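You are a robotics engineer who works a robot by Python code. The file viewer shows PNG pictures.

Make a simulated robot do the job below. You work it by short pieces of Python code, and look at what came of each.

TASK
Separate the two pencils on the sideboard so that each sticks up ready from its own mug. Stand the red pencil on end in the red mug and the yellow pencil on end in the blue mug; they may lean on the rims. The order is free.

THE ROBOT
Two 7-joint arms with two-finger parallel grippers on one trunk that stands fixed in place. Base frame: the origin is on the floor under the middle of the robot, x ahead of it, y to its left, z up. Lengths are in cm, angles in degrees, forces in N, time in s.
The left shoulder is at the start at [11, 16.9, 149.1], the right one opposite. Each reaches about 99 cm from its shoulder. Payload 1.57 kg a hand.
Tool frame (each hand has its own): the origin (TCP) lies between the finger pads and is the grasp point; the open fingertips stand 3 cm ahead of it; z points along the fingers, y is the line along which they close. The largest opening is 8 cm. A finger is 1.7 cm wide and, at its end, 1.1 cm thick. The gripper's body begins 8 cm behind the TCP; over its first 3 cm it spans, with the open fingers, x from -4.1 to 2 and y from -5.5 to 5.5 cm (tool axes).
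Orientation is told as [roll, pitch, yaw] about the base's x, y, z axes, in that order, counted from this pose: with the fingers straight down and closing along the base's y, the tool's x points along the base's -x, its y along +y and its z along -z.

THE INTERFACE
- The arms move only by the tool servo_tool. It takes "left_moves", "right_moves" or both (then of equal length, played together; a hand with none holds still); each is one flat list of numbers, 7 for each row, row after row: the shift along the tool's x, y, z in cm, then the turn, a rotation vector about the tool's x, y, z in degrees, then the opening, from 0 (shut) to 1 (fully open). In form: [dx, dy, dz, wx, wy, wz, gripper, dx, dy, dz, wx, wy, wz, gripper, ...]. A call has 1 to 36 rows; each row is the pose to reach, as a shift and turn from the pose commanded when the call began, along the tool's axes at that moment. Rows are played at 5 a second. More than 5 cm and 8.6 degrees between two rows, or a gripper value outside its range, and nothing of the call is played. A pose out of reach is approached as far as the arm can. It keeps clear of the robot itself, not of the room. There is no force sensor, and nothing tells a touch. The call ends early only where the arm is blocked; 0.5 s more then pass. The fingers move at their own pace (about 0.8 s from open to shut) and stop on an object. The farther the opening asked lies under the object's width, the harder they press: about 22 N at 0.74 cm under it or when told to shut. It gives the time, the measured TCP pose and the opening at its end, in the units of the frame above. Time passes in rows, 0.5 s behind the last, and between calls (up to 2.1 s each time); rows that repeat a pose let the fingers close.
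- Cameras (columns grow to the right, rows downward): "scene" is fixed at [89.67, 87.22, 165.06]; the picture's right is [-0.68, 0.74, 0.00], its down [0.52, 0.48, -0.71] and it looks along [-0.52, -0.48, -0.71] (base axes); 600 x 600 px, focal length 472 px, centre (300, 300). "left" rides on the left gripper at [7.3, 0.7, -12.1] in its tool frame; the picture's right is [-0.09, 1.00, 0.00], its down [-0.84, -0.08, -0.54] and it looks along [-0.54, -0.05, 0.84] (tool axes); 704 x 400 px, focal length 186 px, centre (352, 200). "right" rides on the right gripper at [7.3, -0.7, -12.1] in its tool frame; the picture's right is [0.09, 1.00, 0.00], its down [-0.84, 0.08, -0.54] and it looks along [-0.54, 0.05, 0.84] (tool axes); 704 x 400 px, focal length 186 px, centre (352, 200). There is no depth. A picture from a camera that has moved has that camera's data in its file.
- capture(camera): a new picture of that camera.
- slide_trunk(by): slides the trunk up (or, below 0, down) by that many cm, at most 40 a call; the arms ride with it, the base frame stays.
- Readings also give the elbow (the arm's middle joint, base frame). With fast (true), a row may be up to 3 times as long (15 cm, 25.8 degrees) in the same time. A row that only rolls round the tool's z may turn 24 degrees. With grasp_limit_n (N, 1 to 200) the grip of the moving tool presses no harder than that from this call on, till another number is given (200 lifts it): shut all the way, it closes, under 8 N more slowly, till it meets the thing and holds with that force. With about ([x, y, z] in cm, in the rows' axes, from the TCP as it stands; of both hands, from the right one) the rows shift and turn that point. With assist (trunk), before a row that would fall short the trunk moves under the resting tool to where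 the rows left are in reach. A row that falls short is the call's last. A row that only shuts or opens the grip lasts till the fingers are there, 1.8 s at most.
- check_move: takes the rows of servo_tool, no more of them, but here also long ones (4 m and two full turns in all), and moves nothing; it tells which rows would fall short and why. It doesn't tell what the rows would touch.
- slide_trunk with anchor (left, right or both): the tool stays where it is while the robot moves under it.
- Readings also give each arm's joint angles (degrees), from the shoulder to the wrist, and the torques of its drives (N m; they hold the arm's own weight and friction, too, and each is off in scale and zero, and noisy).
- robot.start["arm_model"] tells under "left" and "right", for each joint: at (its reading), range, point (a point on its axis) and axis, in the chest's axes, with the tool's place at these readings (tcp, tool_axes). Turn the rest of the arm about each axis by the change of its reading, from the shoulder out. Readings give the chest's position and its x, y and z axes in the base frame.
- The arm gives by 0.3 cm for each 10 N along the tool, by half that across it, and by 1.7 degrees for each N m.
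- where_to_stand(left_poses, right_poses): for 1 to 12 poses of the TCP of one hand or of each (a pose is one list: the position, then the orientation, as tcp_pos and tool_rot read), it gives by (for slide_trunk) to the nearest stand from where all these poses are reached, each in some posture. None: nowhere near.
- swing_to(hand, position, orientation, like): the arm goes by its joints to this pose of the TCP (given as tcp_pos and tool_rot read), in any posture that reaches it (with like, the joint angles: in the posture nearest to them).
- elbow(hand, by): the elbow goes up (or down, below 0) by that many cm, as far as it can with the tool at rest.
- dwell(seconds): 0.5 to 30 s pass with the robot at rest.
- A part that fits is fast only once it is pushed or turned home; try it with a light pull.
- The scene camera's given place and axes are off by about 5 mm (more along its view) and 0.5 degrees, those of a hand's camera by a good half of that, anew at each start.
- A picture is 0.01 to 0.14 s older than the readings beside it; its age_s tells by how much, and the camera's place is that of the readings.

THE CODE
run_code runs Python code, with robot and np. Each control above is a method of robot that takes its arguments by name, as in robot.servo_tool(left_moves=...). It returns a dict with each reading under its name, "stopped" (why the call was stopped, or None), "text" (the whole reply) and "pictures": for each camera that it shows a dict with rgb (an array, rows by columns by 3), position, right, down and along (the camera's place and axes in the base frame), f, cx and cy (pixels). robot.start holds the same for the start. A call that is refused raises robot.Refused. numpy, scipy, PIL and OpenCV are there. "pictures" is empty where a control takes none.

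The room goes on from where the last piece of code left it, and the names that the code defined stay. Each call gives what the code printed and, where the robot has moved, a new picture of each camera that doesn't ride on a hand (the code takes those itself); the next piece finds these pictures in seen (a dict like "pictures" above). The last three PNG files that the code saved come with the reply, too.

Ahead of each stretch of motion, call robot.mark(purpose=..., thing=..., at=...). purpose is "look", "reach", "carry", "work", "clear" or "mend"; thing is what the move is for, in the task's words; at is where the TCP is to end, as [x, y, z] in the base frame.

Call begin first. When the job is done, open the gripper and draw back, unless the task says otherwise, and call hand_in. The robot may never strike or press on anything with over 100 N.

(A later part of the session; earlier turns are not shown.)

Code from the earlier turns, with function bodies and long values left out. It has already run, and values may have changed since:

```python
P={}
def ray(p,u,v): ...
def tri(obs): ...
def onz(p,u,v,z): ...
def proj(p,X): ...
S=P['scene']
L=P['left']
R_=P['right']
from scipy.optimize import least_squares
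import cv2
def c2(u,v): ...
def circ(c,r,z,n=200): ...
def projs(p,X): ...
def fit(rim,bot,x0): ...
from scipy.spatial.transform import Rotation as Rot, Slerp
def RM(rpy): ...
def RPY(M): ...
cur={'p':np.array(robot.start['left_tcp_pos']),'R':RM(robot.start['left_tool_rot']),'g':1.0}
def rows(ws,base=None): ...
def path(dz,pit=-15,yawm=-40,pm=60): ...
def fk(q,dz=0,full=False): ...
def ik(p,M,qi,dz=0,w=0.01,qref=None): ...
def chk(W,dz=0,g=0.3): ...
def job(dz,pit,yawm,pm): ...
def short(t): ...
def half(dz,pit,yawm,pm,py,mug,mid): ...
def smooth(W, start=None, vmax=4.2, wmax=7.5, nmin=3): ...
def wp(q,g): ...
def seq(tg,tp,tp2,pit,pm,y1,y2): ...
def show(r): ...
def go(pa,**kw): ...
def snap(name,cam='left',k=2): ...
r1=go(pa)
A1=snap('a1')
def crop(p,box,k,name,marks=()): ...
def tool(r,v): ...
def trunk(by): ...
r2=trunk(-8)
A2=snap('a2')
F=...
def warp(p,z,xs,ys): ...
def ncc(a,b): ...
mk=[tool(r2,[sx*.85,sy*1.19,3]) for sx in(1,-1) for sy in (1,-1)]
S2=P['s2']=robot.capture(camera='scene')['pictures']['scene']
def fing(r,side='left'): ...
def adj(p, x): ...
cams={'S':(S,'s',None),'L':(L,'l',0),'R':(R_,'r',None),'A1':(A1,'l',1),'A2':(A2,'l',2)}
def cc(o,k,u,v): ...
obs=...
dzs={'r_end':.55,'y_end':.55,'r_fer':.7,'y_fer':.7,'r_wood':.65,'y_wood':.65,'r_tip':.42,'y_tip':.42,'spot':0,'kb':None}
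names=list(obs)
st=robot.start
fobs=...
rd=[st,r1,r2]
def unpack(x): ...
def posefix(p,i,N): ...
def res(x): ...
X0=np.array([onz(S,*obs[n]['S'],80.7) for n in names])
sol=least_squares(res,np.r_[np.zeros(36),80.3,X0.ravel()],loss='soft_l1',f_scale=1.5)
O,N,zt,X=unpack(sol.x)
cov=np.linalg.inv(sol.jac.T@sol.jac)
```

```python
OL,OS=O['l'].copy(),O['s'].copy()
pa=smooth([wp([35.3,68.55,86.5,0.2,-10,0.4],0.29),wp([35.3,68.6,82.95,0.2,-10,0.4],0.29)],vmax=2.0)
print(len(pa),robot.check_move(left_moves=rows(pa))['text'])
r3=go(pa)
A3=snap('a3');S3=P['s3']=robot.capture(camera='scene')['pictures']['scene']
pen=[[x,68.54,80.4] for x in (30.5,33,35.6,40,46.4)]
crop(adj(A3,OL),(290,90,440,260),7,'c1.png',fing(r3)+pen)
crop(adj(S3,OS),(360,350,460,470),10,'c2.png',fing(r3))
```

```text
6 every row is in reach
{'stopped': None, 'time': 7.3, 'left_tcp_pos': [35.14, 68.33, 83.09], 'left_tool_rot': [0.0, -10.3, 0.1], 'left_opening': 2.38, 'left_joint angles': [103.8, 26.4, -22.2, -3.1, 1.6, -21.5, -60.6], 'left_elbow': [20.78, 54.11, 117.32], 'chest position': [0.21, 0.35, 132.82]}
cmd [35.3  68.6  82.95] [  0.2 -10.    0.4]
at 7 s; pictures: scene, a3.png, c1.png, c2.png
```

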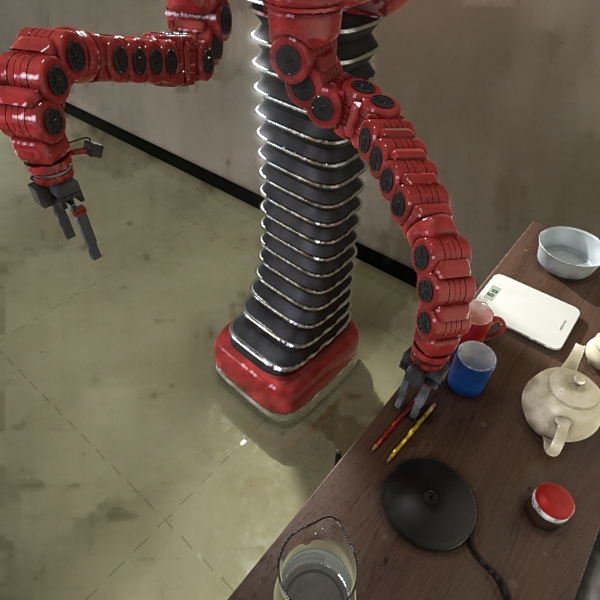

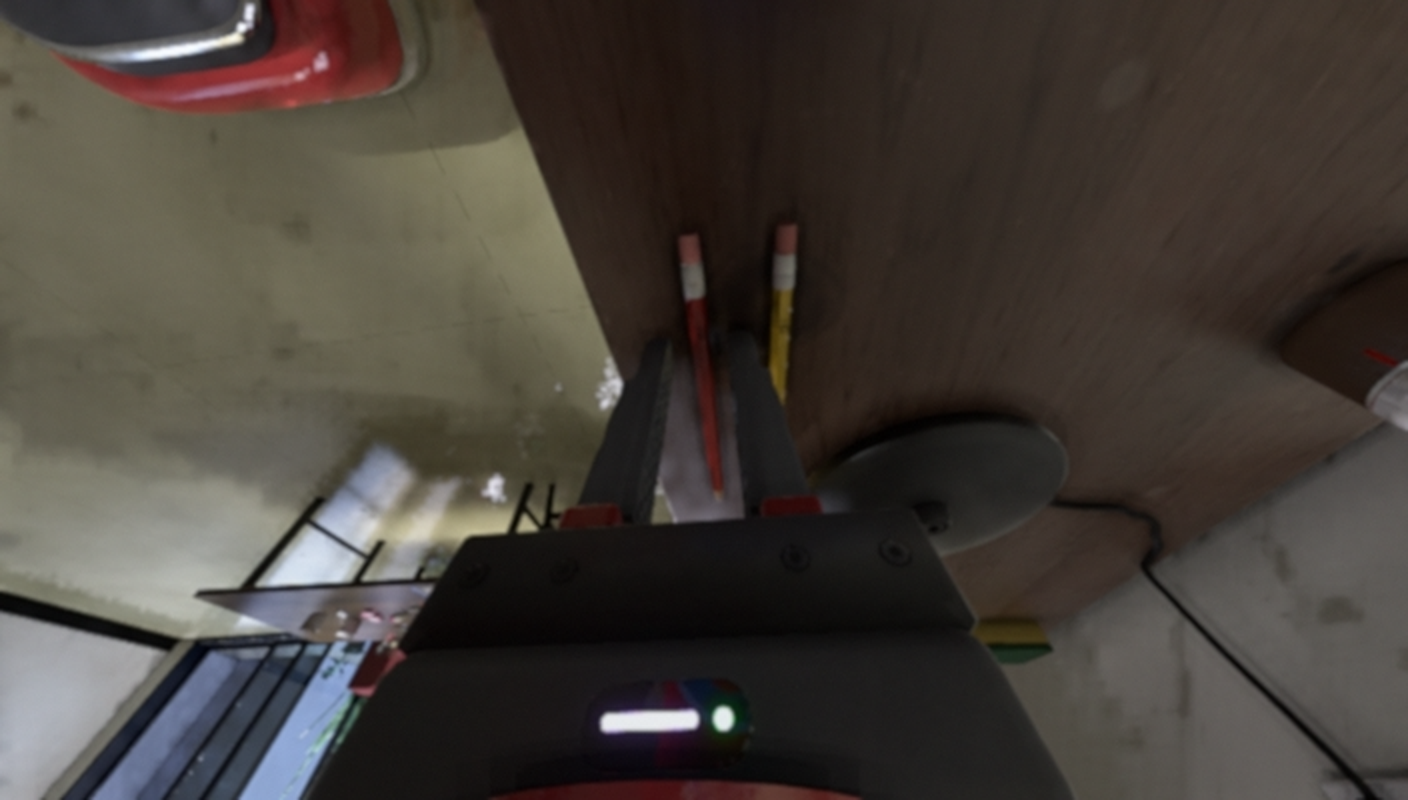

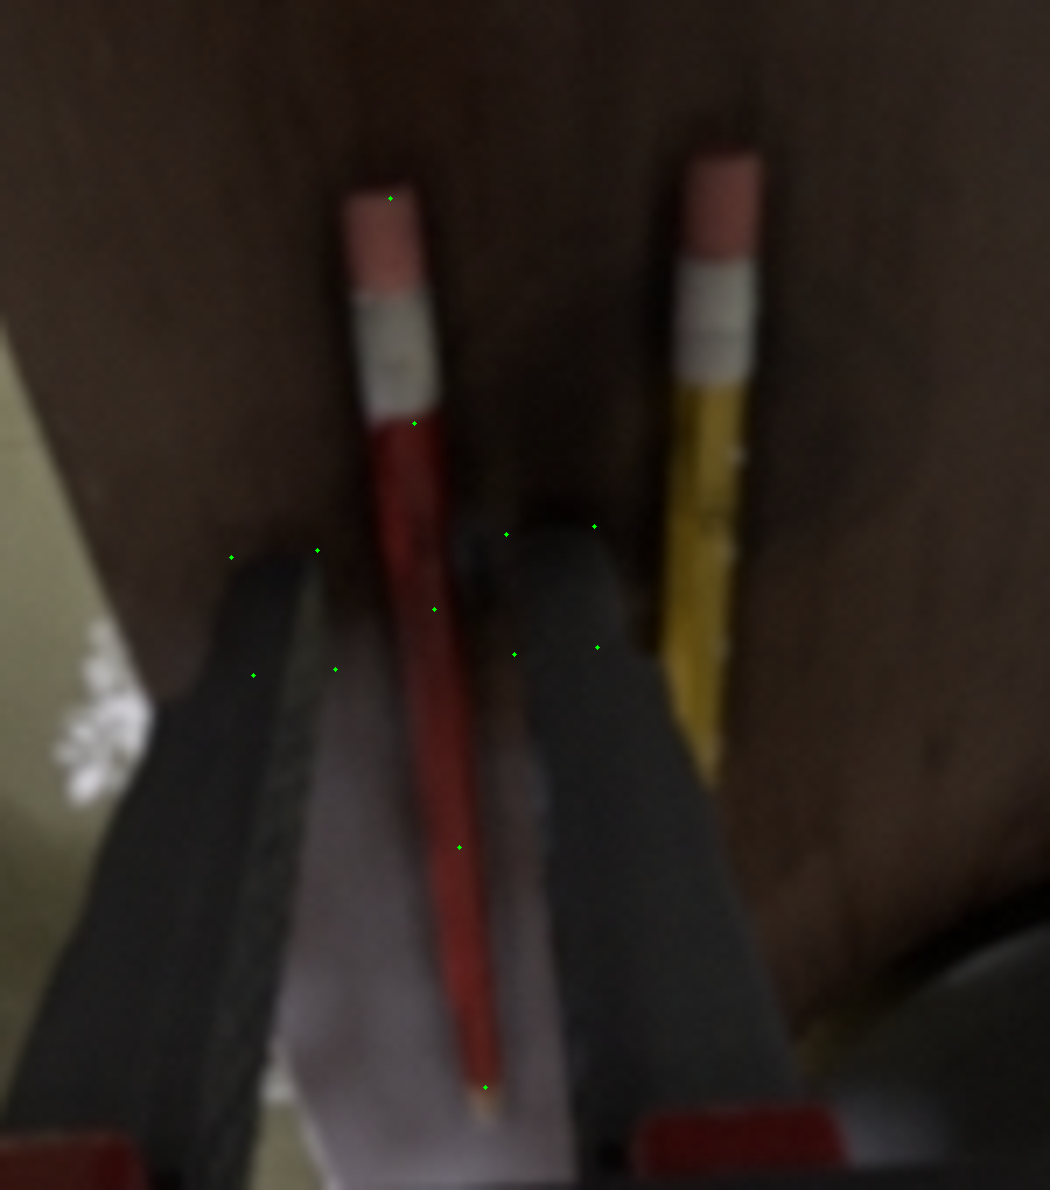

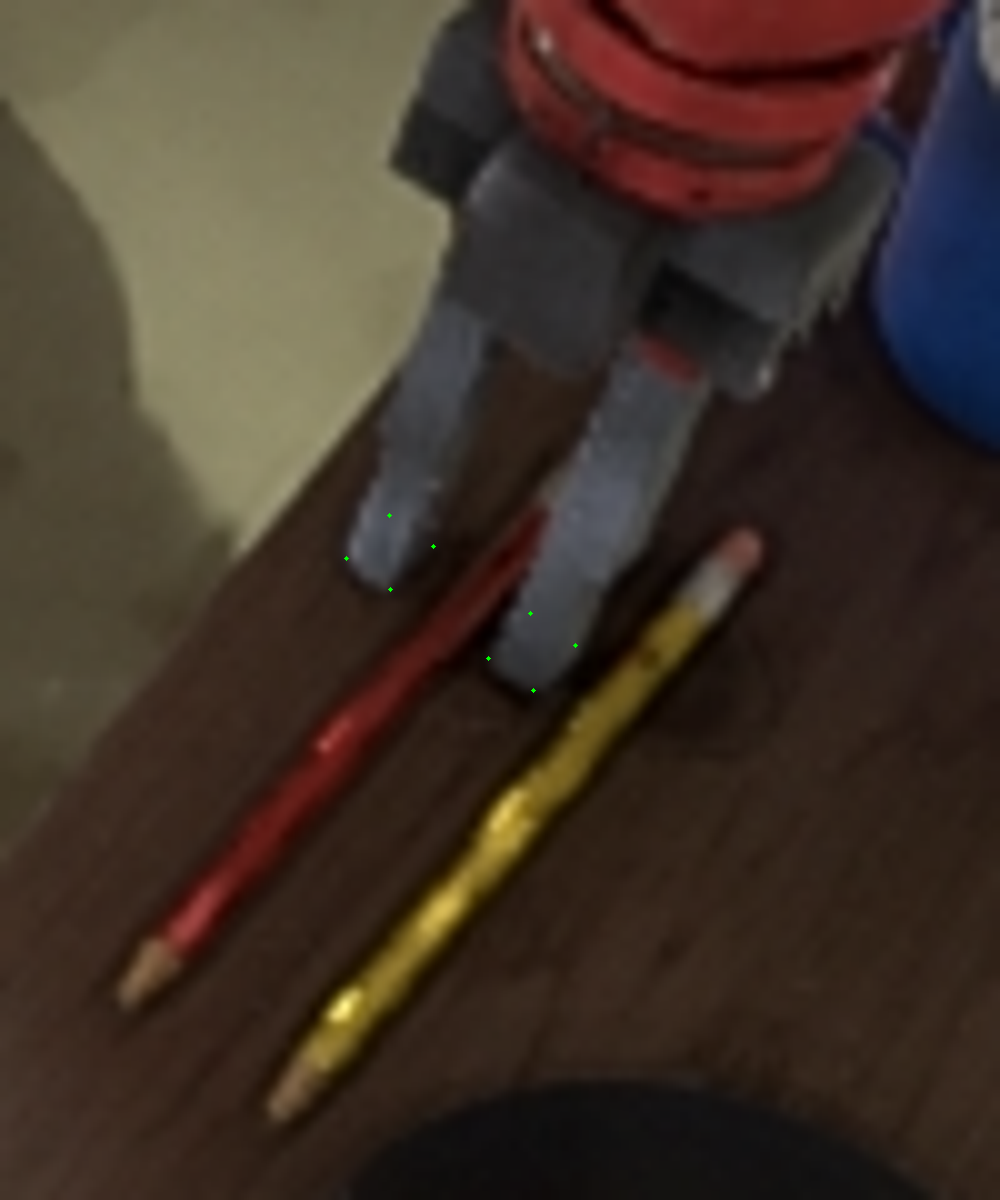

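```python
r4=go([(cur['p'],cur['R'],0.0)])
A4=snap('a4')
if 0.35<r4['left_opening']<1.0:
    robot.mark(purpose='carry',thing='red pencil',at=[10.0,67.5,94])
    r5=trunk(15)
    A5=snap('a5')
    crop(adj(A4,OL),(290,90,440,260),5,'c1.png',fing(r4))
    crop(adj(A5,OL),(290,90,440,260),5,'c2.png',fing(r5))
```

```text
{'stopped': None, 'time': 8.1, 'left_tcp_pos': [35.19, 68.37, 83.14], 'left_tool_rot': [0.4, -10.0, 0.1], 'left_opening': 0.64, 'left_joint angles': [103.6, 26.6, -22.4, -3.4, 1.4, -21.3, -60.1], 'left_elbow': [21.08, 53.71, 117.42], 'chest position': [0.2, 0.35, 132.82]}
cmd [35.3  68.6  82.95] [  0.2 -10.    0.4]
{'stopped': None, 'time': 10.5, 'left_tcp_pos': [35.24, 68.5, 98.13], 'left_tool_rot': [0.3, -9.9, 0.0], 'left_opening': 0.64, 'left_joint angles': [104.0, 26.7, -22.6, -3.4, 1.5, -21.3, -60.0], 'left_elbow': [20.74, 54.09, 132.44], 'chest position': [0.33, 0.38, 147.51]}
cmd [35.3  68.6  97.95]
at 10 s; pictures: scene, a5.png, c1.png, c2.png
```

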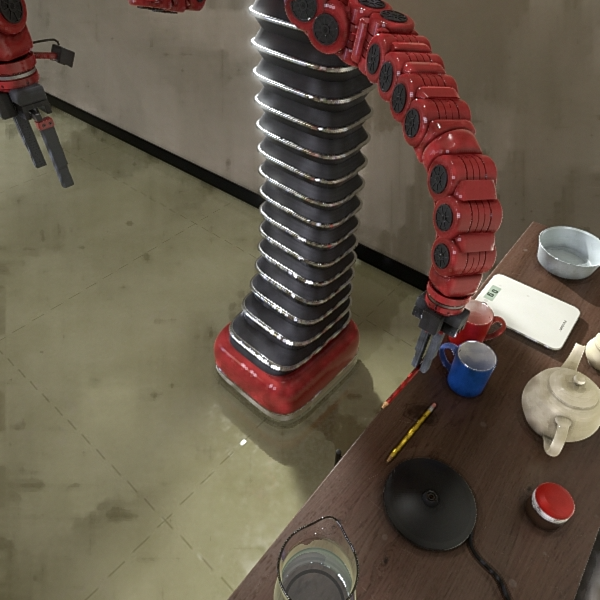

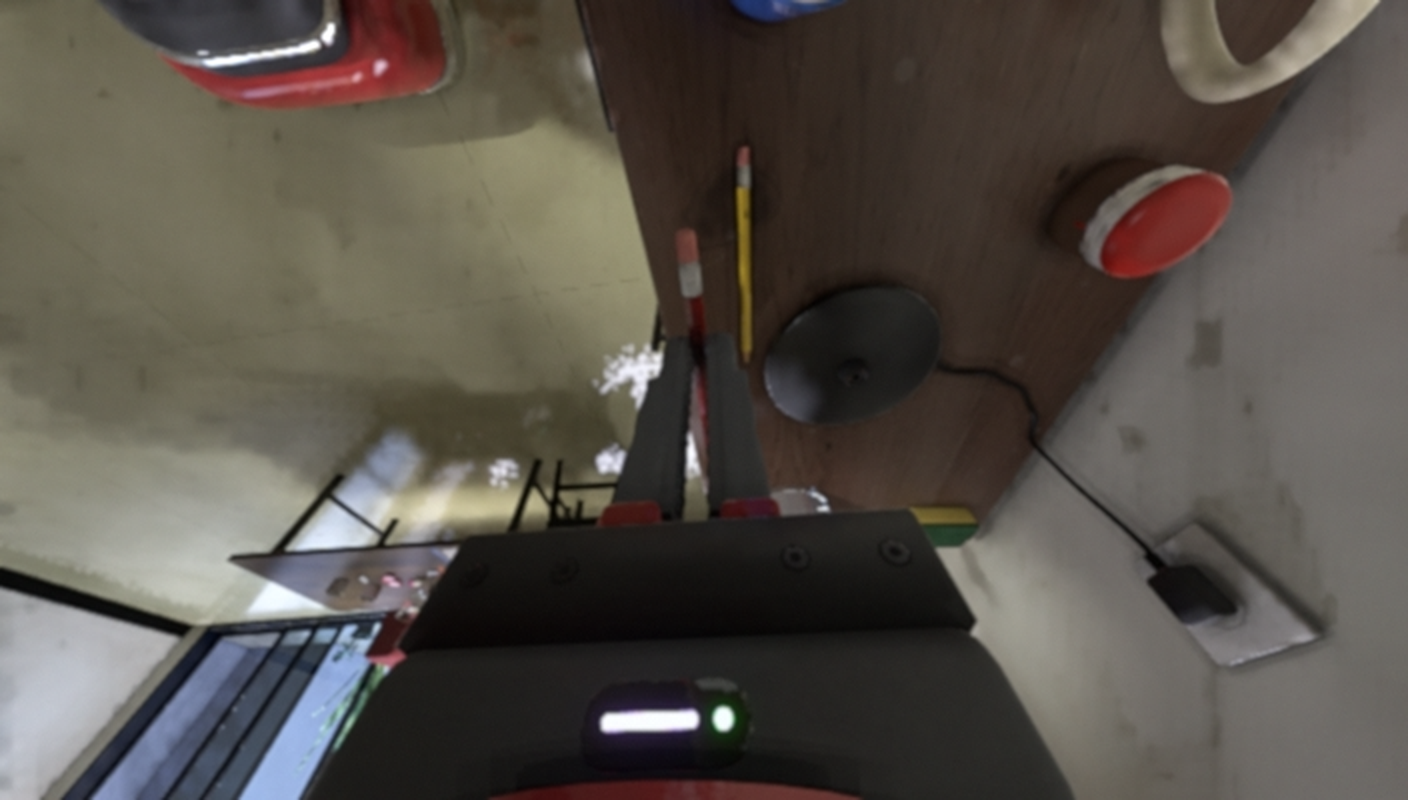

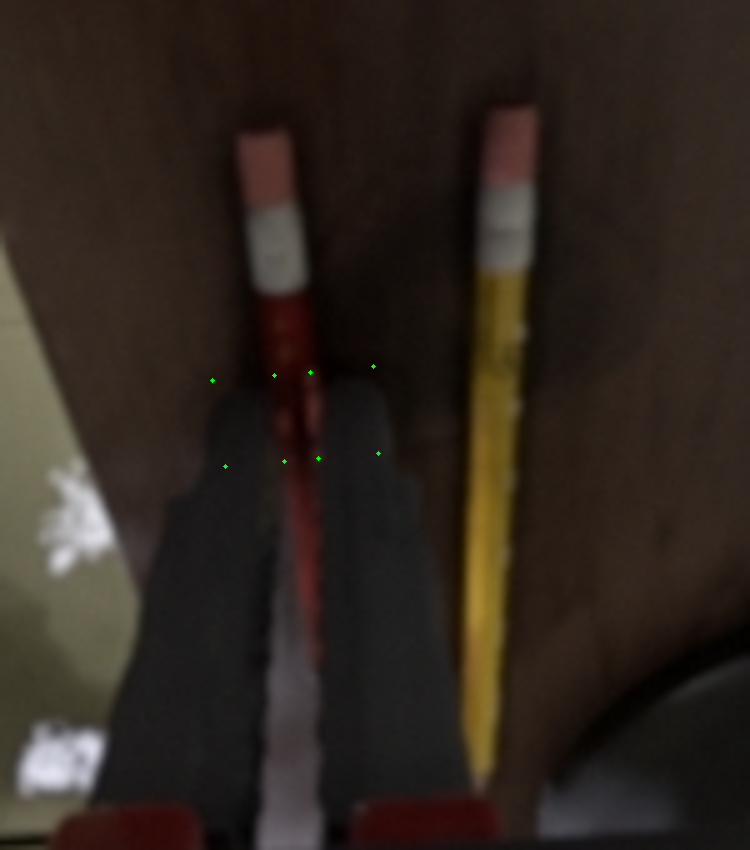

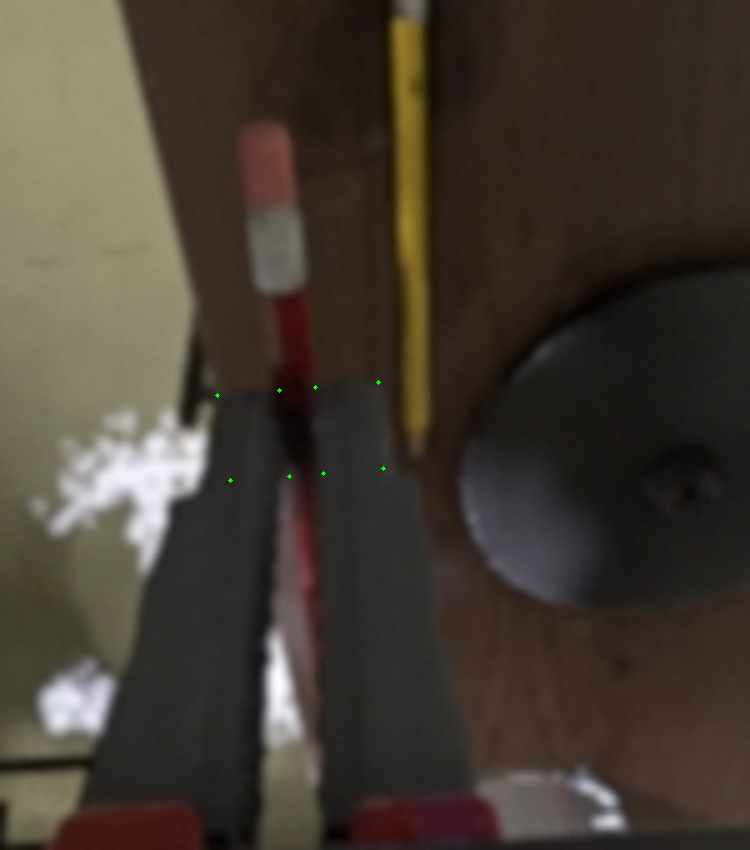

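```python
rr=robot.capture(camera='scene');S5=adj(rr['pictures']['scene'],OS)
print(rr['text'][:300])
def held(r,d):  # pencil pivoting about the pinch; d = dip in degrees
    p=np.array(r['left_tcp_pos']);M=RM(r['left_tool_rot']);a=np.radians(10+d)
    c=np.array([0,0,2.8]);u=np.array([-np.cos(a),0,np.sin(a)])
    return [p+M@(c+u*s) for s in (-5.1,0,6,12.2)]
crop(S5,(360,320,460,430),10,'c1.png',held(r5,0)+held(r5,10))
Sa=adj(S,OS)
def fit2(rim,bot,x0):
    def f(x):
        a=projs(Sa,circ(x[:2],x[2],x[3],2000));b=projs(Sa,circ(x[:2],x[2]-0.1,80.2,2000))
        return [np.linalg.norm(a-np.array(c2(*q)),axis=1).min() for q in rim]+[np.linalg.norm(b-np.array(c2(*q)),axis=1).min() for q in bot]
    r=least_squares(f,x0,diff_step=1e-3);return r.x.round(2),np.round(r.fun,1)
fb=fit2([(638,400),(660,365),(710,352),(770,365),(820,410),(835,460),(815,495),(765,505),(700,492),(655,450)],[(588,560),(610,605),(660,632),(710,637),(750,620)],[22,74,4,89.5]);print(fb)
fr=fit2([(636,190),(660,155),(700,145),(760,160),(805,195),(820,235),(800,265),(750,274),(690,262),(650,230)],[(594,335),(612,362)],[10,67,4,89.5]);print(fr)
mk=[circ(f[0][:2],f[0][2],z,30) for f in (fb,fr) for z in (80,f[0][3])]
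crop(Sa,(430,290,520,405),10,'c2.png',mk)
```

```text
taken
(array([21.27, 73.99,  3.91, 89.79]), array([0.1, 0.2, 0.1, 0.3, 0.5, 0. , 0.8, 0.1, 0.3, 0.7, 0.2, 0.5, 0.1,
       0.3, 0.2]))
(array([ 9.39, 67.58,  4.  , 88.81]), array([0.2, 0.1, 0.2, 0.3, 0.4, 0.3, 0.3, 0.4, 0. , 0.2, 0.3, 0. ]))
at 10 s; pictures: c1.png, c2.png
```

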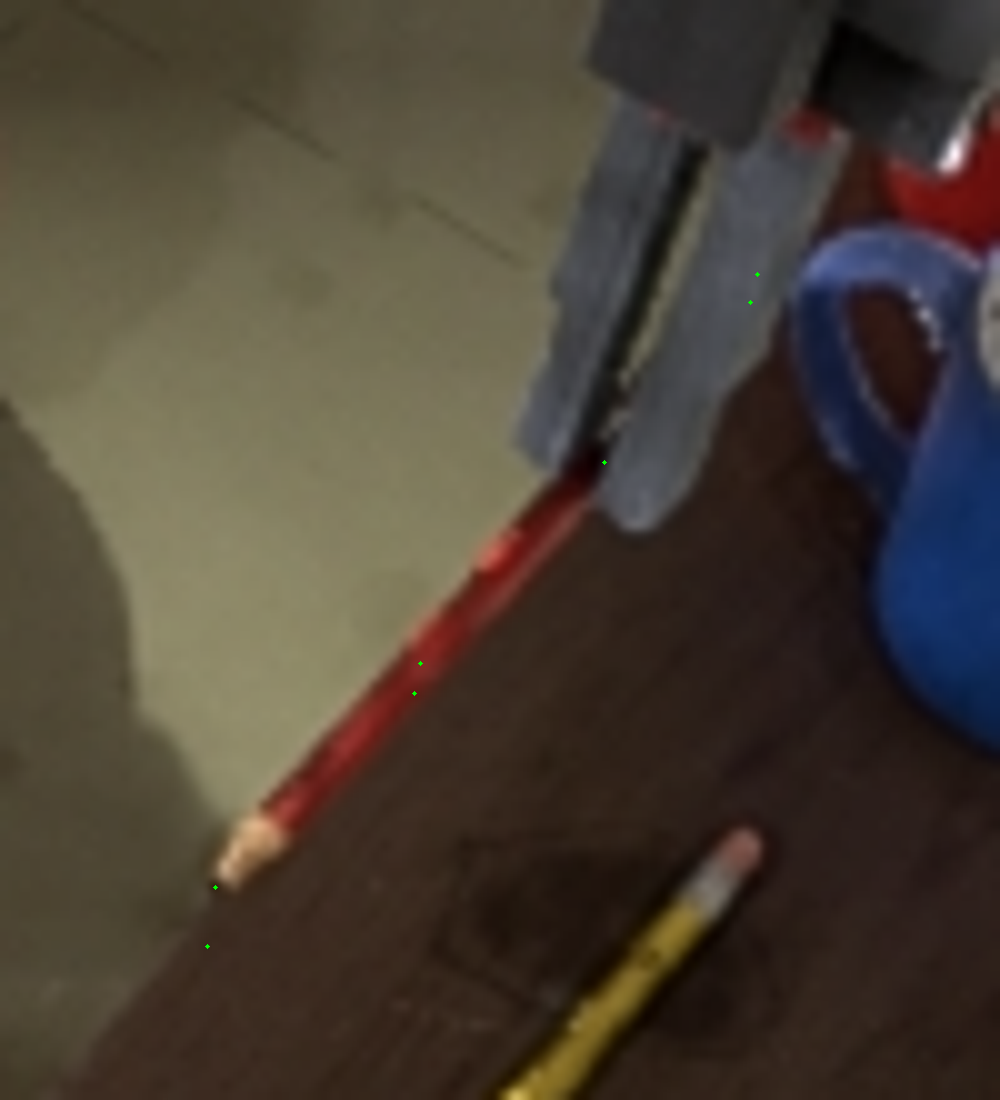

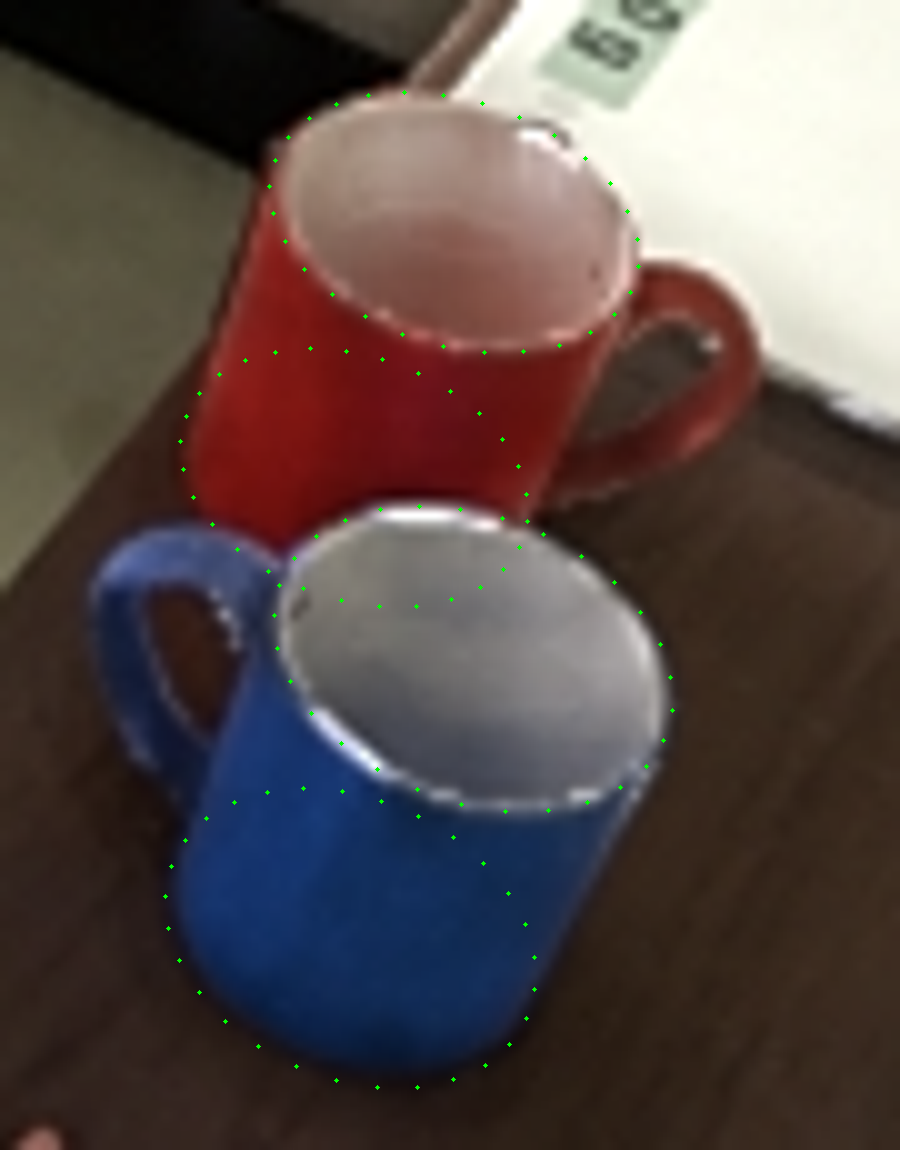

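```python
TIP=np.array([-12.35,0,5.3])
def tipw(tip,rpy,g=0.0): M=RM(rpy);return (np.array(tip,float)-M@TIP,M,g)
for ym in (-22,-26):
    end=tipw([9.7,67.7,92.6],[0,62,ym])
    pa=smooth([wp([22.5,68.6,103.5,0,26,ym/2],0),end],vmax=4,wmax=6.5)
    low=tipw([9.7,67.7,81],[0,62,ym])
    print(ym,len(pa),end[0].round(1),robot.check_move(left_moves=rows(pa+[low]))['text'])
print(np.array([a[0]+a[1]@TIP for a in pa]).round(1))
```

```text
-22 14 [  8.7  68.1 106. ] every row is in reach
-26 14 [  8.7  68.2 106. ] every row is in reach
[[47.7 68.6 94.8]
 [46.  68.2 94.6]
 [43.3 67.8 94.3]
 [40.4 67.4 94. ]
 [37.4 67.  93.8]
 [34.3 66.8 93.6]
 [30.9 66.6 93.3]
 [27.5 66.6 93.1]
 [24.  66.6 92.8]
 [20.4 66.8 92.6]
 [16.7 67.  92.5]
 [13.  67.4 92.5]
 [10.6 67.6 92.6]
 [ 9.7 67.7 92.6]]
at 10 s; pictures: scene
```

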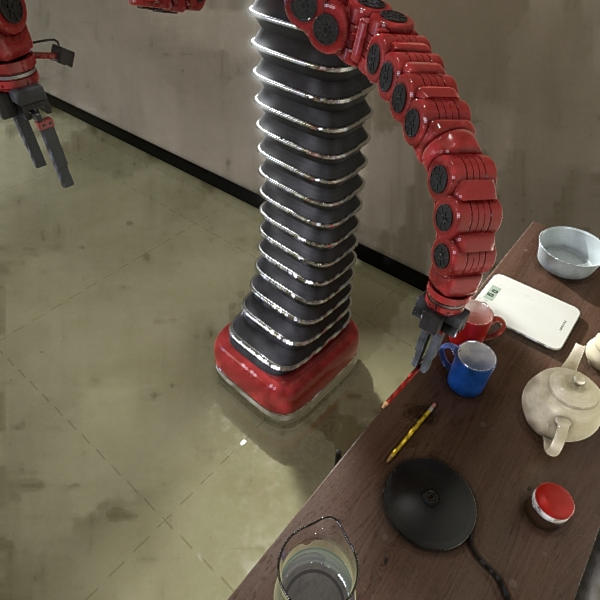

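```python
ym=-25
pa=smooth([wp([22.5,68.6,103.8,0,26,ym/2],0),tipw([9.7,67.7,92.6],[0,62,ym])],vmax=4,wmax=6.5)
assert 'every' in robot.check_move(left_moves=rows(pa))['text']
r6=go(pa)
A6=adj(snap('a6'),OL);S6=adj(robot.capture(camera='scene')['pictures']['scene'],OS)
mk=[circ(f[0][:2],f[0][2],z,30) for f in (fb,fr) for z in (f[0][3],)]
crop(A6,(280,130,480,280),6,'c1.png',mk+held(r6,1.5))
crop(S6,(420,210,540,400),6,'c2.png',held(r6,1.5))
```

```text
{'stopped': None, 'time': 14.0, 'left_tcp_pos': [8.54, 68.11, 106.14], 'left_tool_rot': [-0.3, 62.0, -25.2], 'left_opening': 0.64, 'left_joint angles': [104.1, 33.2, -33.3, -15.6, -47.2, -24.4, -33.2], 'left_elbow': [25.21, 49.61, 135.34], 'chest position': [0.32, 0.15, 147.7]}
cmd [  8.69  68.17 105.99] [  0.  62. -25.]
at 14 s; pictures: scene, a6.png, c1.png, c2.png
```

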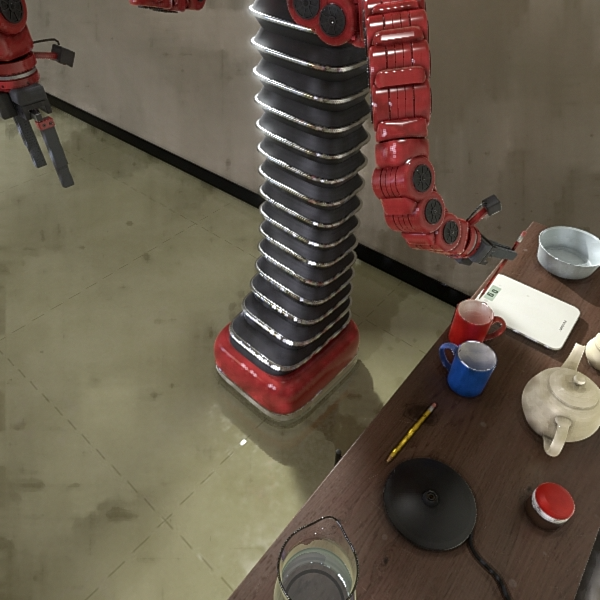

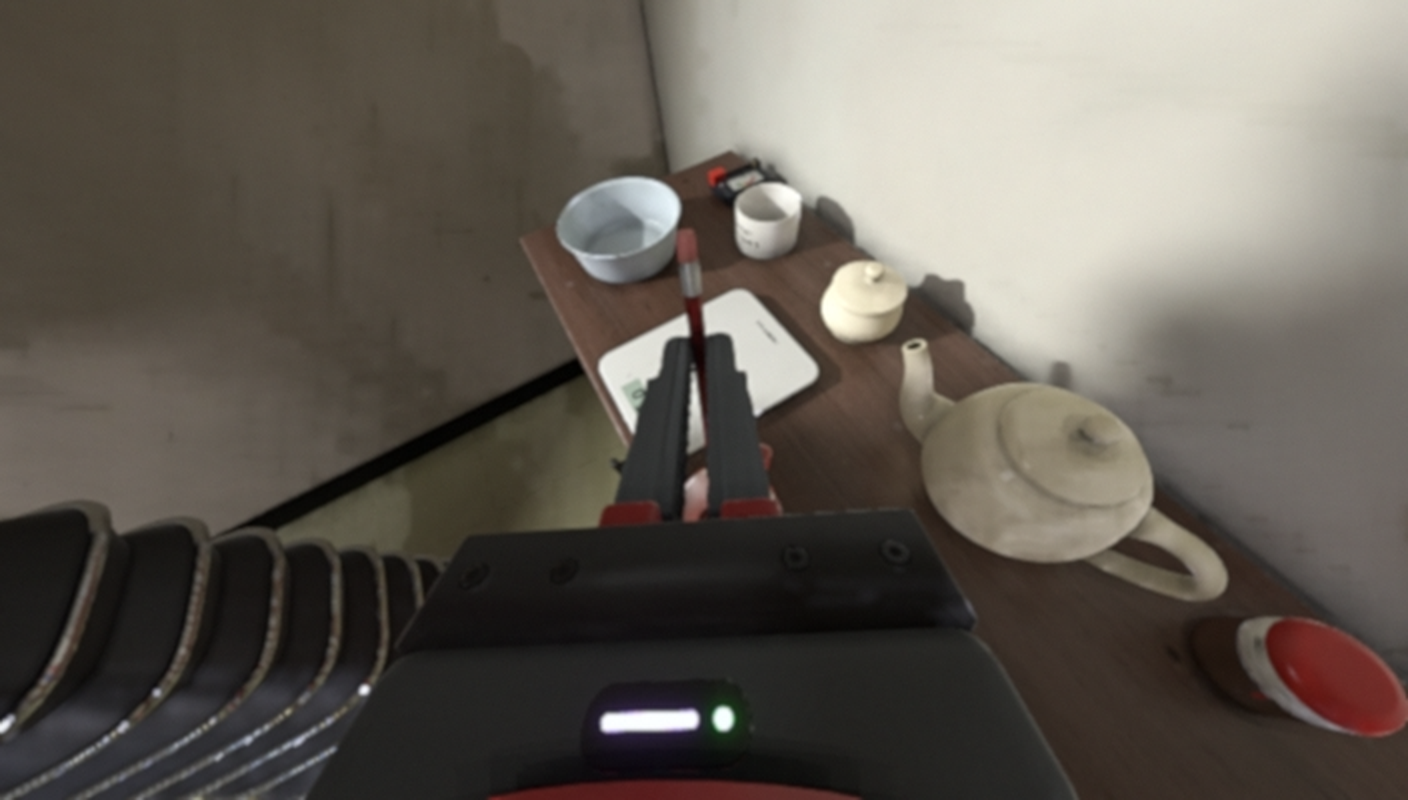

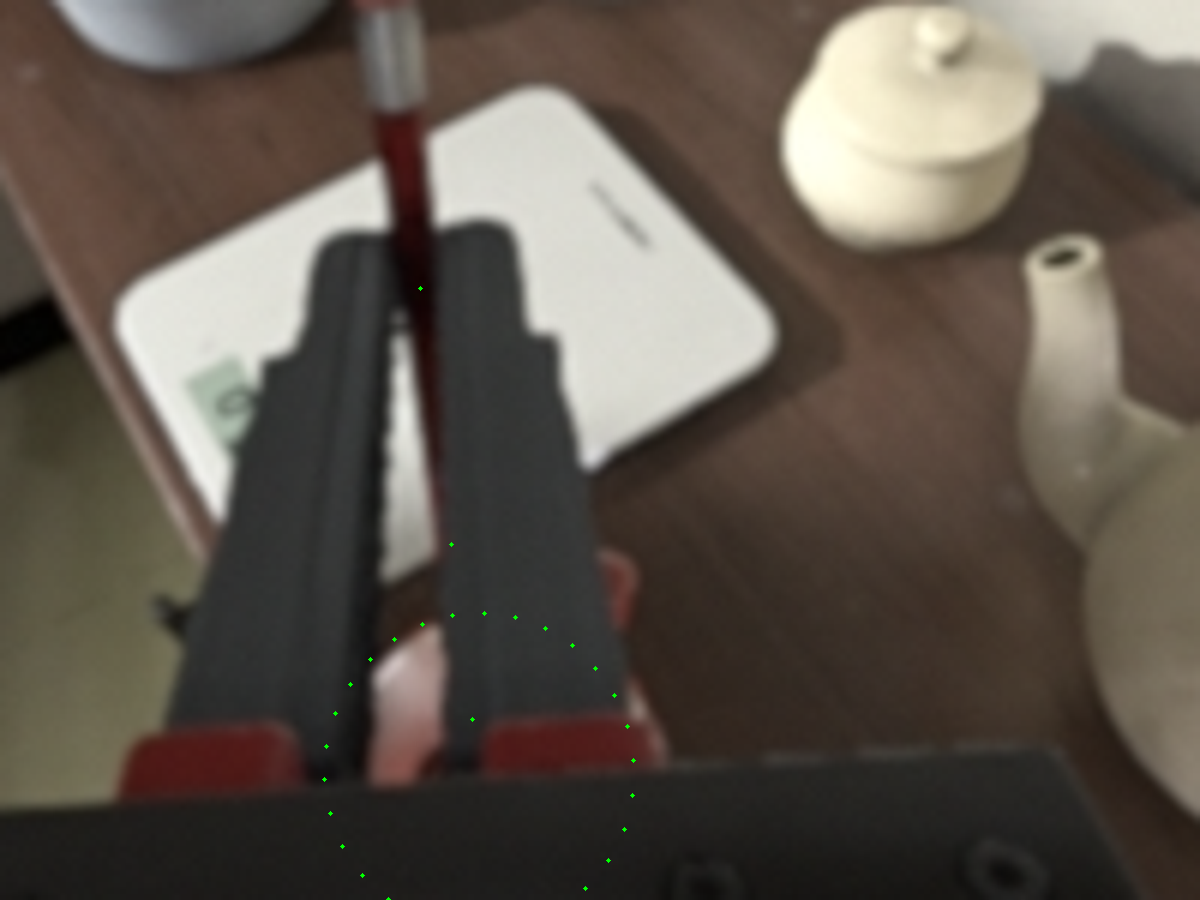

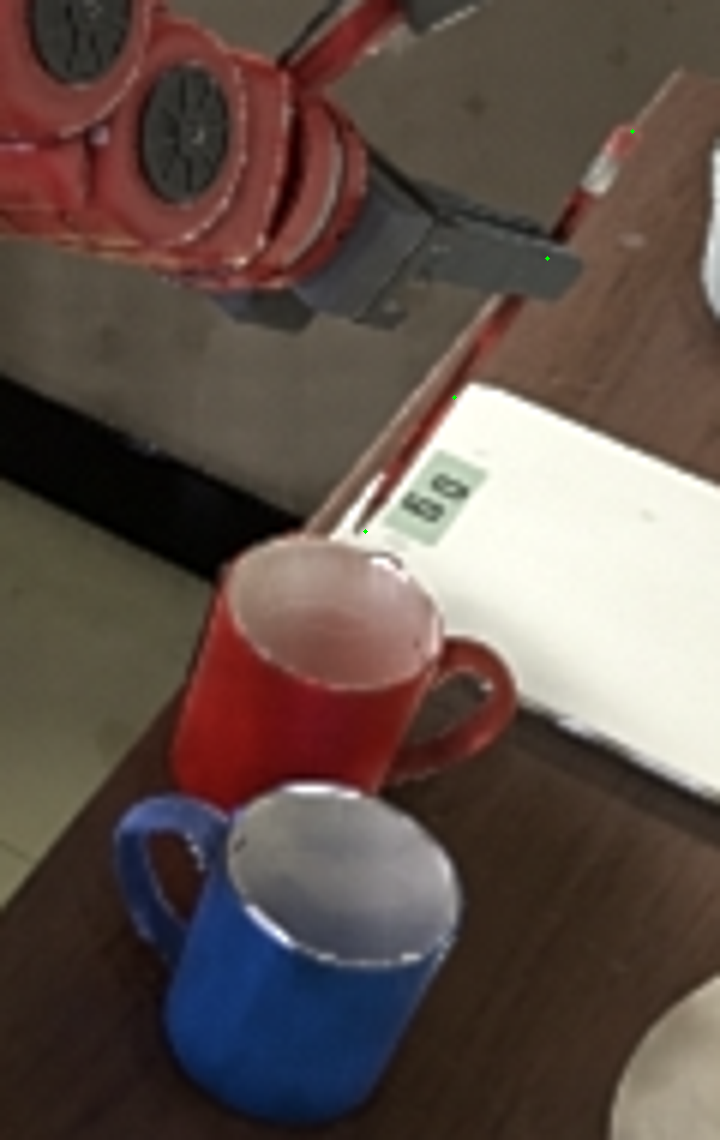

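```python
rimS=[c2(*q) for q in [(636,190),(660,155),(700,145),(760,160),(805,195),(820,235),(800,265),(750,274),(690,262),(650,230)]]
rimA=[cc((280,130),6,*q) for q in [(375,672),(400,646),(438,624),(637,685),(662,745)]]
def f(x):
    a=projs(Sa,circ(x[:2],x[2],x[3],3000));b=projs(A6,circ(x[:2],x[2],x[3],3000))
    return [np.linalg.norm(a-q,axis=1).min() for q in rimS]+[np.linalg.norm(b-q,axis=1).min() for q in rimA]
s=least_squares(f,[10,67.8,4,89.5],diff_step=1e-3);print(s.x.round(2),s.fun.round(1))
RMUG=s.x
print('tip now',tool(r6,TIP).round(2))
crop(A6,(320,200,420,270),10,'c1.png',[circ(s.x[:2],s.x[2],s.x[3],40)])
crop(S6,(440,260,520,350),10,'c2.png',[circ(s.x[:2],s.x[2],s.x[3],40),circ(s.x[:2],s.x[2],80.3,40),tool(r6,TIP)])
```

```text
[ 9.98 67.87  4.08 89.47] [0.1 0.  0.1 0.8 1.3 1.  0.5 0.8 0.1 0.1 0.2 0.4 0.5 1.  0.8]
tip now [ 9.54 67.61 92.75]
at 14 s; pictures: c1.png, c2.png
```

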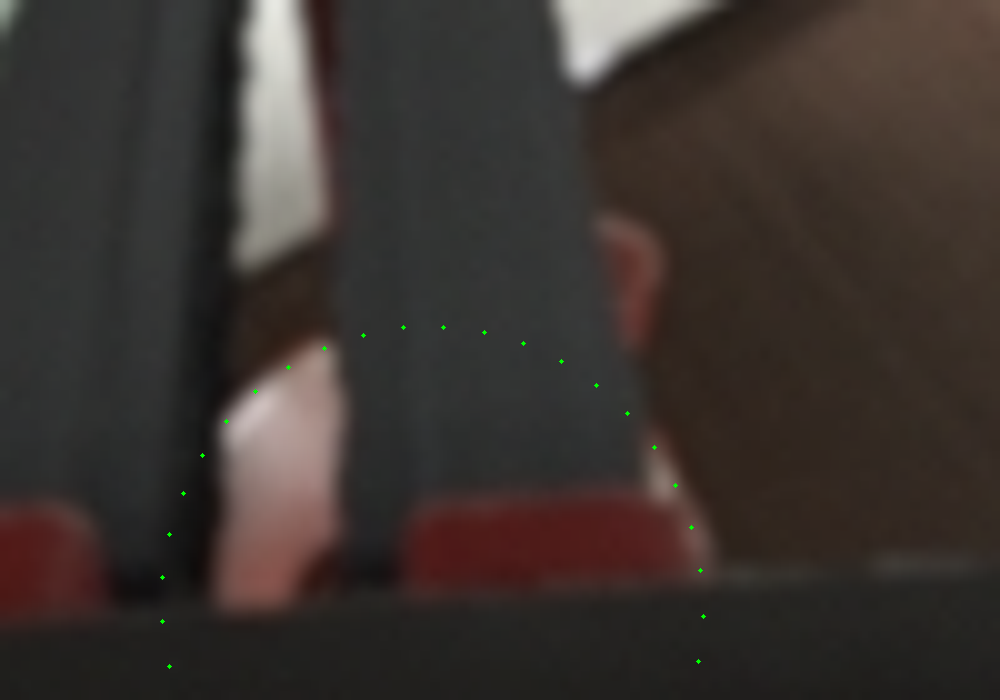

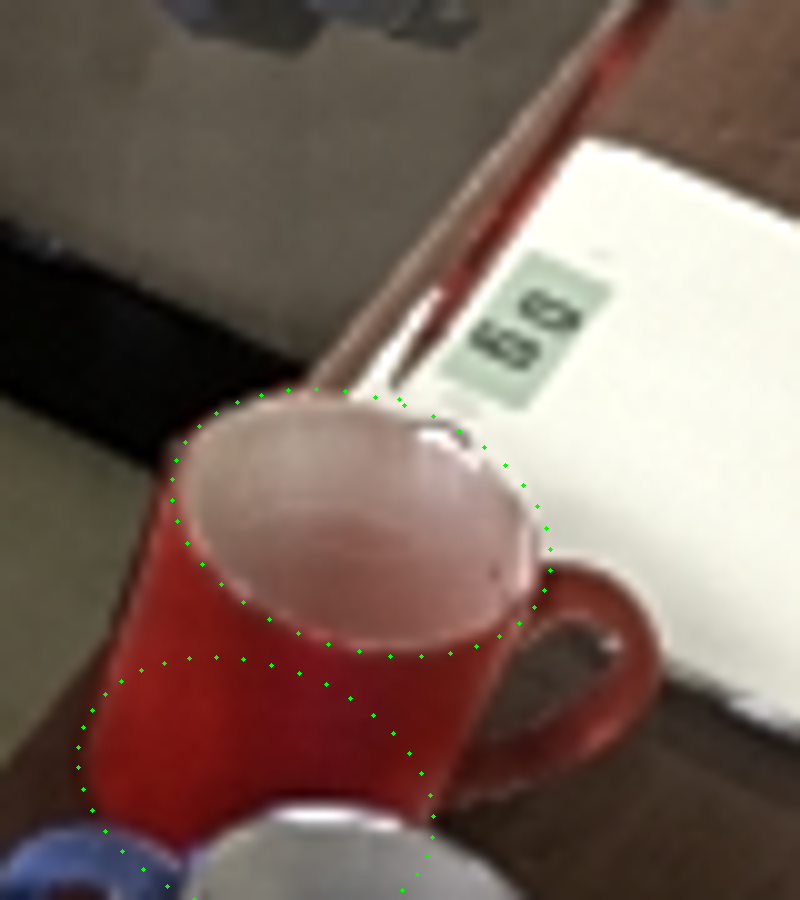

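```python
pa=smooth([tipw([10.2,68.0,87.5],[0,62,ym]),tipw([10.25,68.05,80.7],[0,62,ym])],vmax=2.2)
print(len(pa));assert 'every' in robot.check_move(left_moves=rows(pa))['text']
r7=go(pa)
A7=adj(snap('a7'),OL);S7=adj(robot.capture(camera='scene')['pictures']['scene'],OS)
print('tip',tool(r7,TIP).round(2))
crop(A7,(280,100,460,280),6,'c1.png',[circ(RMUG[:2],RMUG[2],RMUG[3],40)]+held(r7,1.5))
crop(S7,(420,240,540,400),7,'c2.png',held(r7,1.5))
```

```text
8
{'stopped': None, 'time': 16.6, 'left_tcp_pos': [9.13, 68.5, 94.12], 'left_tool_rot': [0.6, 61.9, -24.6], 'left_opening': 0.64, 'left_joint angles': [95.7, 21.8, -18.5, -7.8, -79.1, -27.1, -37.9], 'left_elbow': [23.13, 49.06, 121.81], 'chest position': [0.37, 0.23, 147.8]}
cmd [ 9.24 68.52 94.09] [  0.  62. -25.]
tip [10.19 68.08 80.73]
at 17 s; pictures: scene, a7.png, c1.png, c2.png
```

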